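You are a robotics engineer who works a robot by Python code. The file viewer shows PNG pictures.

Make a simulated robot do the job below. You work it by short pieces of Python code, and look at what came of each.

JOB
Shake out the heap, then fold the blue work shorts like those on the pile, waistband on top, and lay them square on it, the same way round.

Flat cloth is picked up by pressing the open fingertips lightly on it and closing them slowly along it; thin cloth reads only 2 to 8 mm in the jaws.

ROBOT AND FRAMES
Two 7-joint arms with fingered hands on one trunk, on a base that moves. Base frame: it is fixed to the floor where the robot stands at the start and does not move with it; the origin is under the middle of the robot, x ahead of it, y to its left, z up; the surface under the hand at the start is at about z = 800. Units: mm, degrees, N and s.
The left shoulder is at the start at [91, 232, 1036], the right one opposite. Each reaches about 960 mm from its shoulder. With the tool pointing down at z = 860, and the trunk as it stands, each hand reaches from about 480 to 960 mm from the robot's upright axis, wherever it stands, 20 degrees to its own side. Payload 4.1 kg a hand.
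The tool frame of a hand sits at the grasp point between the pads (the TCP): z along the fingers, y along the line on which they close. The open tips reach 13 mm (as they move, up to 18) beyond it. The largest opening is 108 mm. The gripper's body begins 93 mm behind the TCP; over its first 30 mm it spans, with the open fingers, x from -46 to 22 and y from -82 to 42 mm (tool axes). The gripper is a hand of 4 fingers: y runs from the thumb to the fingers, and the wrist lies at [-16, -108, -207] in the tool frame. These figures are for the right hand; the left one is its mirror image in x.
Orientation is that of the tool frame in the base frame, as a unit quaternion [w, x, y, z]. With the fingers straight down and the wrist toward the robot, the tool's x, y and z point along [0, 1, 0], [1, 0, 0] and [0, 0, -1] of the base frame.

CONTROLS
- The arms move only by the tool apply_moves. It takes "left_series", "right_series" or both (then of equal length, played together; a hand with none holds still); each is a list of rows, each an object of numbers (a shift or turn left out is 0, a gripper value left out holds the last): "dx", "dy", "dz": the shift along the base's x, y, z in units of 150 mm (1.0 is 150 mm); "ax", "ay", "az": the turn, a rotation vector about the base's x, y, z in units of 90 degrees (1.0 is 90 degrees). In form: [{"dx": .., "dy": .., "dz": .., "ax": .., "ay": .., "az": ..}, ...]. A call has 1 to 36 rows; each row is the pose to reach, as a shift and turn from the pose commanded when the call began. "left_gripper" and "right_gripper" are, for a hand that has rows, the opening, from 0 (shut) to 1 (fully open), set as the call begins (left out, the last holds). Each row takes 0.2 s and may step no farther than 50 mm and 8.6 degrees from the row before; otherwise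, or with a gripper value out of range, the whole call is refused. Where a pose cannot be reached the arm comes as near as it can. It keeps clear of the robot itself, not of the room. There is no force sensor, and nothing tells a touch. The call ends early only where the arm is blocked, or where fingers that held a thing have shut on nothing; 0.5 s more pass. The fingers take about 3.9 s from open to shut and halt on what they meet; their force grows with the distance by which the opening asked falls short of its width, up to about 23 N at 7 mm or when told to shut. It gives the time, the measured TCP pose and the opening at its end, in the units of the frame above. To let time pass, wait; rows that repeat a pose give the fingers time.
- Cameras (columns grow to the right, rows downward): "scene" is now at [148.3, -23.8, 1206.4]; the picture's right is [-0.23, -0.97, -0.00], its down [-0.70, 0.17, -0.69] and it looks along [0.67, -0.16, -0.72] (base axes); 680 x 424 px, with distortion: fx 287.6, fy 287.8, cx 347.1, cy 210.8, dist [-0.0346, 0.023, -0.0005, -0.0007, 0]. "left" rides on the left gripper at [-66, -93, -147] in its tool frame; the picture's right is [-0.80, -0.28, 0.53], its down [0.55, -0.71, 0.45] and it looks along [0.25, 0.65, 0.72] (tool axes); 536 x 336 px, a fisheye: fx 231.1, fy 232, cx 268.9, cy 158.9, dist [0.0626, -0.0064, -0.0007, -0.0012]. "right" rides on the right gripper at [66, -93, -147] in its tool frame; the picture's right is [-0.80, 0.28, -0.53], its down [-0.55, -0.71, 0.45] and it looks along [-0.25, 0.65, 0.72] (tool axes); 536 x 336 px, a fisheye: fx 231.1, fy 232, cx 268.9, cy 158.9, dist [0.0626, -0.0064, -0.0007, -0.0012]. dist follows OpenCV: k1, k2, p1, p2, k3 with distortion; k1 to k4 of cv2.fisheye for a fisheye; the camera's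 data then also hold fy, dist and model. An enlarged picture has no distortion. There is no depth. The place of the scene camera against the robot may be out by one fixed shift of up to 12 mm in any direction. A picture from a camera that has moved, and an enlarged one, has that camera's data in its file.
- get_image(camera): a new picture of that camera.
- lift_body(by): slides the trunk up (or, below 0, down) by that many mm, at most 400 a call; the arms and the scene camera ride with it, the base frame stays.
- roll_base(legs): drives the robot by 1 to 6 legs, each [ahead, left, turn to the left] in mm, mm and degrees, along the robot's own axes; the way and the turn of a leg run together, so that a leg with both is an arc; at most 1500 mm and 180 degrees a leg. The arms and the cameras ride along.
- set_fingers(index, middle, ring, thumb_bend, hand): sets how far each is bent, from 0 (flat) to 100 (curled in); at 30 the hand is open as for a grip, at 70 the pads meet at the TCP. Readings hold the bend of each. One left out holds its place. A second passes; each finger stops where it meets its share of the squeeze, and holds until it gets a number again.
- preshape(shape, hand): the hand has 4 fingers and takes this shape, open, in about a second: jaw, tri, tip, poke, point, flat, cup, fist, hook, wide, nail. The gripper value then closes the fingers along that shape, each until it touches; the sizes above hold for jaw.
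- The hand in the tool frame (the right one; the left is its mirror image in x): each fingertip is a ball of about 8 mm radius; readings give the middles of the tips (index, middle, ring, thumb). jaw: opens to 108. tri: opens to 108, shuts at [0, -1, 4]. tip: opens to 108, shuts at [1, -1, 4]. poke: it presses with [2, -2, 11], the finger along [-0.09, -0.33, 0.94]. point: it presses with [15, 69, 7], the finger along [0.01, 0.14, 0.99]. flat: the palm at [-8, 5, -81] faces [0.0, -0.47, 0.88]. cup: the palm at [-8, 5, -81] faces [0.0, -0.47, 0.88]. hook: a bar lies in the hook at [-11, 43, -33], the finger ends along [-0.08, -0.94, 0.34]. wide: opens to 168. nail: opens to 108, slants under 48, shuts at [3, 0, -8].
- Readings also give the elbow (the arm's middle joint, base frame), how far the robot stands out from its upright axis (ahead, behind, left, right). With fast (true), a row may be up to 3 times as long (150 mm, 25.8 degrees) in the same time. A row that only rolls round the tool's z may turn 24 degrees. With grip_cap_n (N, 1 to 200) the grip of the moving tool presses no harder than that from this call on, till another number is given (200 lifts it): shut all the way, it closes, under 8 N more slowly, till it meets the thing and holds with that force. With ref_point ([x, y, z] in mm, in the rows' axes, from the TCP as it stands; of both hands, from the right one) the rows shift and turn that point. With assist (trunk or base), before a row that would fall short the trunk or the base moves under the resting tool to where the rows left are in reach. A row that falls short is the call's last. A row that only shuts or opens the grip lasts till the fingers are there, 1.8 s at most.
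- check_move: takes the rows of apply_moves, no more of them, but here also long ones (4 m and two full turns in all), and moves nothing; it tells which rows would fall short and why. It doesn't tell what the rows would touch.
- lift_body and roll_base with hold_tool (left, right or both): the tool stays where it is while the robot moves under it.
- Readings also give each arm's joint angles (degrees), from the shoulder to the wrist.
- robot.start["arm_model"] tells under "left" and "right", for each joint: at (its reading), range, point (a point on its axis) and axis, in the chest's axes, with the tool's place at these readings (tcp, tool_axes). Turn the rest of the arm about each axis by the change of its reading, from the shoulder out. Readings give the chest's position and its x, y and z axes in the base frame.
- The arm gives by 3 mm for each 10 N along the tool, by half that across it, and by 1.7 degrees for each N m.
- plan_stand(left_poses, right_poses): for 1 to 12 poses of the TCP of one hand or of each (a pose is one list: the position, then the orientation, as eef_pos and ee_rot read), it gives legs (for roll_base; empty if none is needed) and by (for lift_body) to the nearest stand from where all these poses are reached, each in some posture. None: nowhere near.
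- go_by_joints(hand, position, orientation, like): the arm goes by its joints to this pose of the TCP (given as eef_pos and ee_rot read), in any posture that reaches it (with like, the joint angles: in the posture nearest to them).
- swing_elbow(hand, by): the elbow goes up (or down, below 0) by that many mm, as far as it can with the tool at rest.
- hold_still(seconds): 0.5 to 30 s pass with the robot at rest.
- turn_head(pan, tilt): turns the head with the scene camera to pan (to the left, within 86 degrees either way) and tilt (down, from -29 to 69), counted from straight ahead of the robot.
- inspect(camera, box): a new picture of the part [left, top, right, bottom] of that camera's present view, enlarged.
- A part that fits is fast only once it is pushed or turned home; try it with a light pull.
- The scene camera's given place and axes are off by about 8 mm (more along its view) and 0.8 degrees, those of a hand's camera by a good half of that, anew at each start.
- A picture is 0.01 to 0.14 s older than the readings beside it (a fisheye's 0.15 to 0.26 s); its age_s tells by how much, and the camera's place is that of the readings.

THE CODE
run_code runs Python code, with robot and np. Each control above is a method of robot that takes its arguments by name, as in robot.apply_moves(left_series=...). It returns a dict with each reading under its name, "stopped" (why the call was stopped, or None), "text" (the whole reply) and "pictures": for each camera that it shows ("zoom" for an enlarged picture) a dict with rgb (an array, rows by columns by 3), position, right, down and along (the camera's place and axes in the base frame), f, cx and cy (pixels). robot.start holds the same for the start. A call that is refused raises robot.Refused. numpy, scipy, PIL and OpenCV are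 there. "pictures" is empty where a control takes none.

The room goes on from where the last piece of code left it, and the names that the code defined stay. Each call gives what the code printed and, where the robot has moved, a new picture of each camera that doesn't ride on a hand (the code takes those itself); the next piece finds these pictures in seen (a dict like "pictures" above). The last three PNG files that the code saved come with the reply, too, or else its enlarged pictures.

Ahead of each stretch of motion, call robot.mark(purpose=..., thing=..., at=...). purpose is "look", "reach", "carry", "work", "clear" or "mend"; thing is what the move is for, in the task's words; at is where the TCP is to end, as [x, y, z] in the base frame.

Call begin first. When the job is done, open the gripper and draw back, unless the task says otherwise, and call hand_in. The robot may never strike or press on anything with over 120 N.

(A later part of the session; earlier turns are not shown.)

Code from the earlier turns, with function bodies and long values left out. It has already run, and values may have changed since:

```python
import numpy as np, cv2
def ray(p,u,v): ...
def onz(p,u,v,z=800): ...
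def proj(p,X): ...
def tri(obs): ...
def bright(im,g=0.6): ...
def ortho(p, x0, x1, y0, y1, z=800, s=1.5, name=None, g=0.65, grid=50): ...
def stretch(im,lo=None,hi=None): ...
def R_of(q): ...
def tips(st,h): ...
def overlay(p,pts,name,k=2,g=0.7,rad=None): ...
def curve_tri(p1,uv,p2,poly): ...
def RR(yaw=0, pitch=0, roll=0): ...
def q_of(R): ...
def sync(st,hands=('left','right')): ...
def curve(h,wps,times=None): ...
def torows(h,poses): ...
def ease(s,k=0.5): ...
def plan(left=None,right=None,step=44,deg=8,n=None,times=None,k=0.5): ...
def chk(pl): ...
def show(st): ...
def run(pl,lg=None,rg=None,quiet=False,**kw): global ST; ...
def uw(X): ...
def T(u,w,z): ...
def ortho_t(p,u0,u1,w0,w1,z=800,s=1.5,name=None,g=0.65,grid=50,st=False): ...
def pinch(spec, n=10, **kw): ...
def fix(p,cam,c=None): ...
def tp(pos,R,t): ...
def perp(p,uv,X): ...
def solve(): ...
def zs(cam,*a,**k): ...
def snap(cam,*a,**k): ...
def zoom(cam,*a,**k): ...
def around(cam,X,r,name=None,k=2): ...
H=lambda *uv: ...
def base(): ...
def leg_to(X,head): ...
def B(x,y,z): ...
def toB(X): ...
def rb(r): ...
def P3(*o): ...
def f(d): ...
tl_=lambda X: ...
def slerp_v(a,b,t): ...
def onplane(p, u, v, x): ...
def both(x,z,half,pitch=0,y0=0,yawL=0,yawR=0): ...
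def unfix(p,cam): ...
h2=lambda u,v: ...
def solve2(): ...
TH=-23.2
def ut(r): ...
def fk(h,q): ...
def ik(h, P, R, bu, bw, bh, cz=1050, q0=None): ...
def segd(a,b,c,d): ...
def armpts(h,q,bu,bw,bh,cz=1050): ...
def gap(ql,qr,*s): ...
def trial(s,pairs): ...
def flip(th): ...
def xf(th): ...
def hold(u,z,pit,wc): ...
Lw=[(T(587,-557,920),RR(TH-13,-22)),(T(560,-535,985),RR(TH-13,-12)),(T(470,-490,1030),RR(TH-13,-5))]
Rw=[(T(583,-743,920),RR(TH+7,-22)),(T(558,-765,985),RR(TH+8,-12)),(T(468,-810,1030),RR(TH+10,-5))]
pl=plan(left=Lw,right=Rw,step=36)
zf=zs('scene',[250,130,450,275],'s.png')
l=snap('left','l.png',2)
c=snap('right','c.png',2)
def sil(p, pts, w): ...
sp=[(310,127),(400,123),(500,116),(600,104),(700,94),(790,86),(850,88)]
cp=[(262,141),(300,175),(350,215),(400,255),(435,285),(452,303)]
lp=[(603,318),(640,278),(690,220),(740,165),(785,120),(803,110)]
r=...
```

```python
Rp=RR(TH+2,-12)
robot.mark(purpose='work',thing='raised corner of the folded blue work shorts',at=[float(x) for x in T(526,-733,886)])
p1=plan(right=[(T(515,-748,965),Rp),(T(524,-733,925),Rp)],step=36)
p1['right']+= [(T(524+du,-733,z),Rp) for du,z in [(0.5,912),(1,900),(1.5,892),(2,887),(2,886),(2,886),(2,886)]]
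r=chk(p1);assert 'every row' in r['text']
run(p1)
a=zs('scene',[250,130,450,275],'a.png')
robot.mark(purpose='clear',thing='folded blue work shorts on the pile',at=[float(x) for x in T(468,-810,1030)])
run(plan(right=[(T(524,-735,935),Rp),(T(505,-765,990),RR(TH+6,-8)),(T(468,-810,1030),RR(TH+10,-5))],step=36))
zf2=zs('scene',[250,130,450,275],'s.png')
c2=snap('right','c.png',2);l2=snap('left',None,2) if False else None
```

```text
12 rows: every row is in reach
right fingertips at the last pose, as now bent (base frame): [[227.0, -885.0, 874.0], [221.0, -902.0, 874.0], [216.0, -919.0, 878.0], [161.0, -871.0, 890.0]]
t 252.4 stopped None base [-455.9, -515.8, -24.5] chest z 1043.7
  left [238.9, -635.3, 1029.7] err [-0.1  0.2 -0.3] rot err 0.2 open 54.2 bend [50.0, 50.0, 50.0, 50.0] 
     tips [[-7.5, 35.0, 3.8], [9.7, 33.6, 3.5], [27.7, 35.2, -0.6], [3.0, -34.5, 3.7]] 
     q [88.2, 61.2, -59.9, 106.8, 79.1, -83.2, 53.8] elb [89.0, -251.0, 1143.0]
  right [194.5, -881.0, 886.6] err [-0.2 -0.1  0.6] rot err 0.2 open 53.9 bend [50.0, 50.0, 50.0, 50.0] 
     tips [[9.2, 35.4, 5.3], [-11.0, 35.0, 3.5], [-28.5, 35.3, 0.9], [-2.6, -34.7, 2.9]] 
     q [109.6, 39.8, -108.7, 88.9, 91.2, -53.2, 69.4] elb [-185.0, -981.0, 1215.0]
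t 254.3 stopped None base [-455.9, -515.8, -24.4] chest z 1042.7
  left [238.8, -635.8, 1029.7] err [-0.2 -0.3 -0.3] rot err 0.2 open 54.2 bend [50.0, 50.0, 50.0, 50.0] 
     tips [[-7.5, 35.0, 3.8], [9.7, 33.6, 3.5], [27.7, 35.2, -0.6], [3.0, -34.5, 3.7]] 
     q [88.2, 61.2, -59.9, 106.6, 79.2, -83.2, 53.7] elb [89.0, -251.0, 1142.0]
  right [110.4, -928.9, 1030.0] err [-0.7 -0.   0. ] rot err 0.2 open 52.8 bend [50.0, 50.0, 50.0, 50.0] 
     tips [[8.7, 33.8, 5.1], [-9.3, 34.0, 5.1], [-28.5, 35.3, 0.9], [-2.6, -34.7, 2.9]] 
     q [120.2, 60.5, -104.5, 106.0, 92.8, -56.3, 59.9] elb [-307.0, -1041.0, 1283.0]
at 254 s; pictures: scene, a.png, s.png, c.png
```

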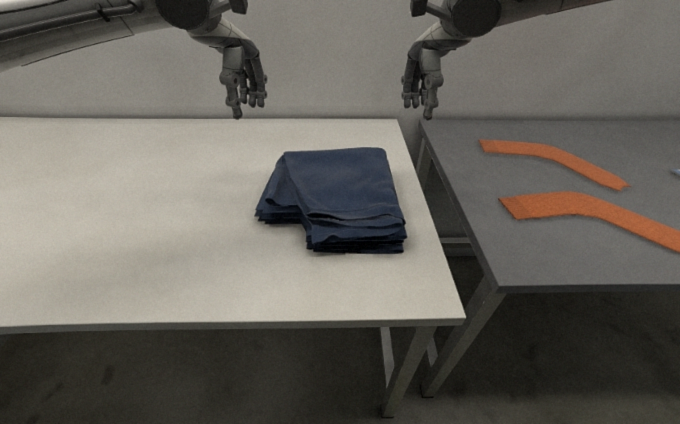

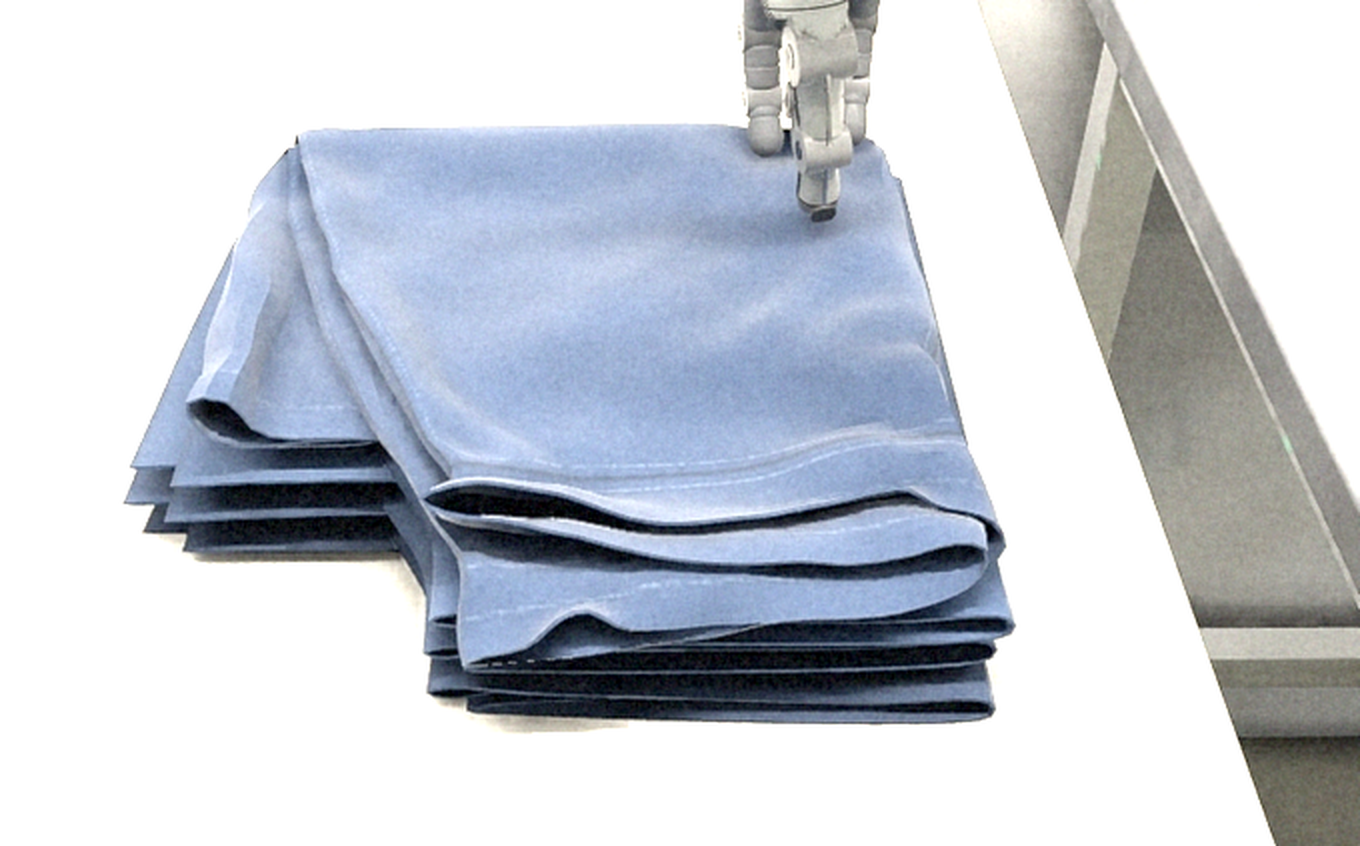

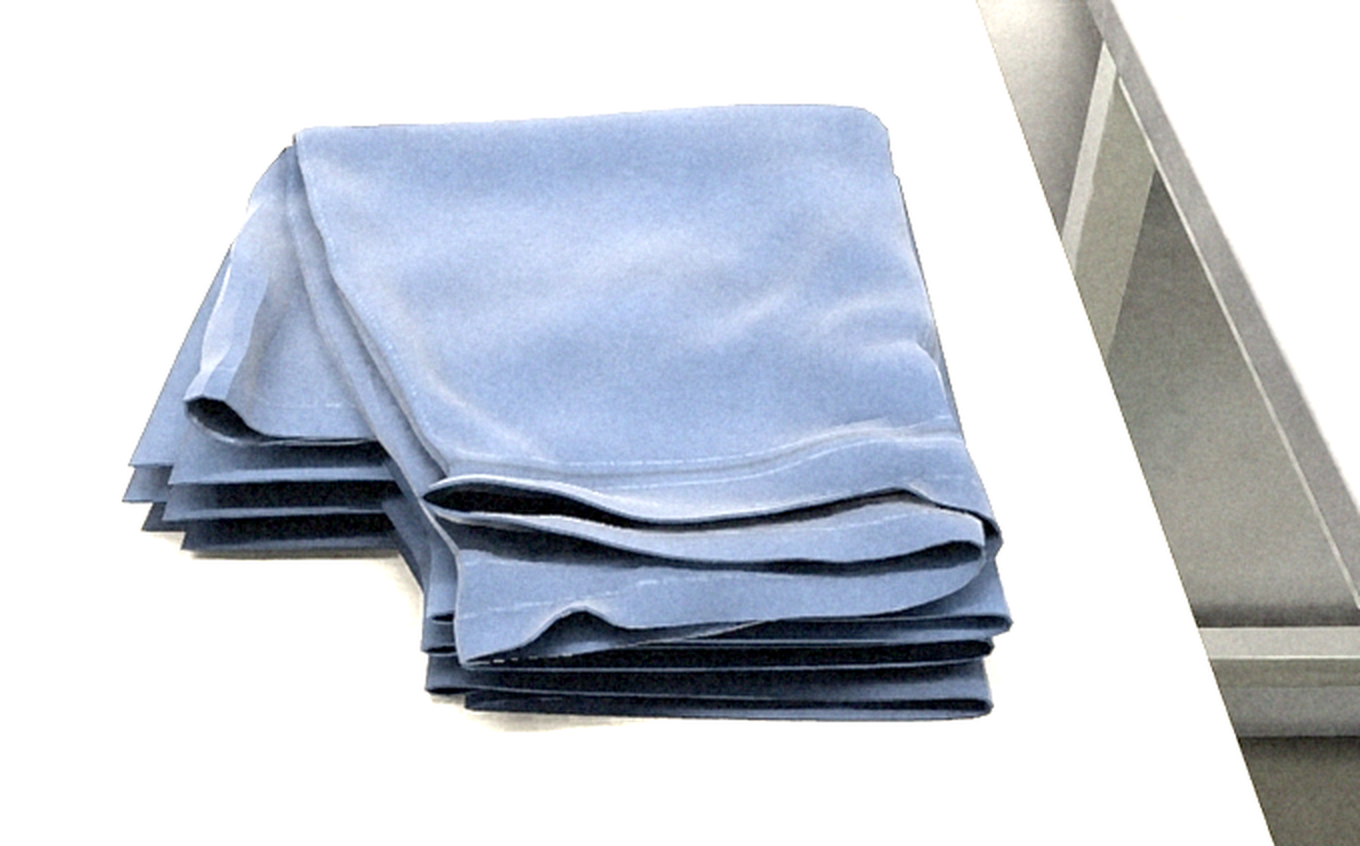

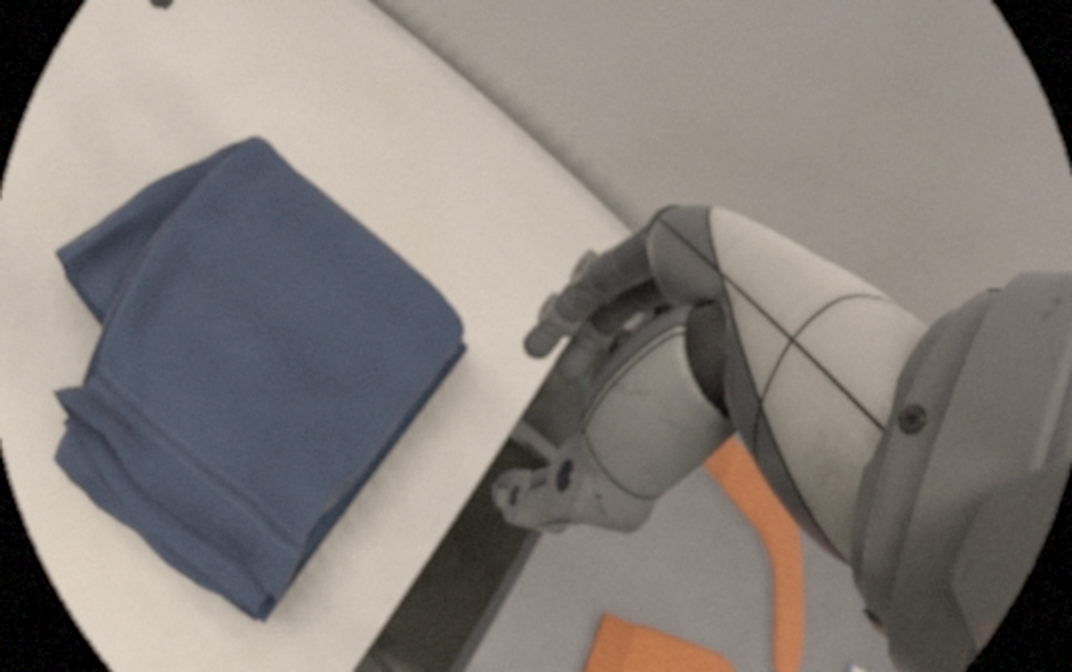

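Request:
hand_in()

```text
Handed in.
```

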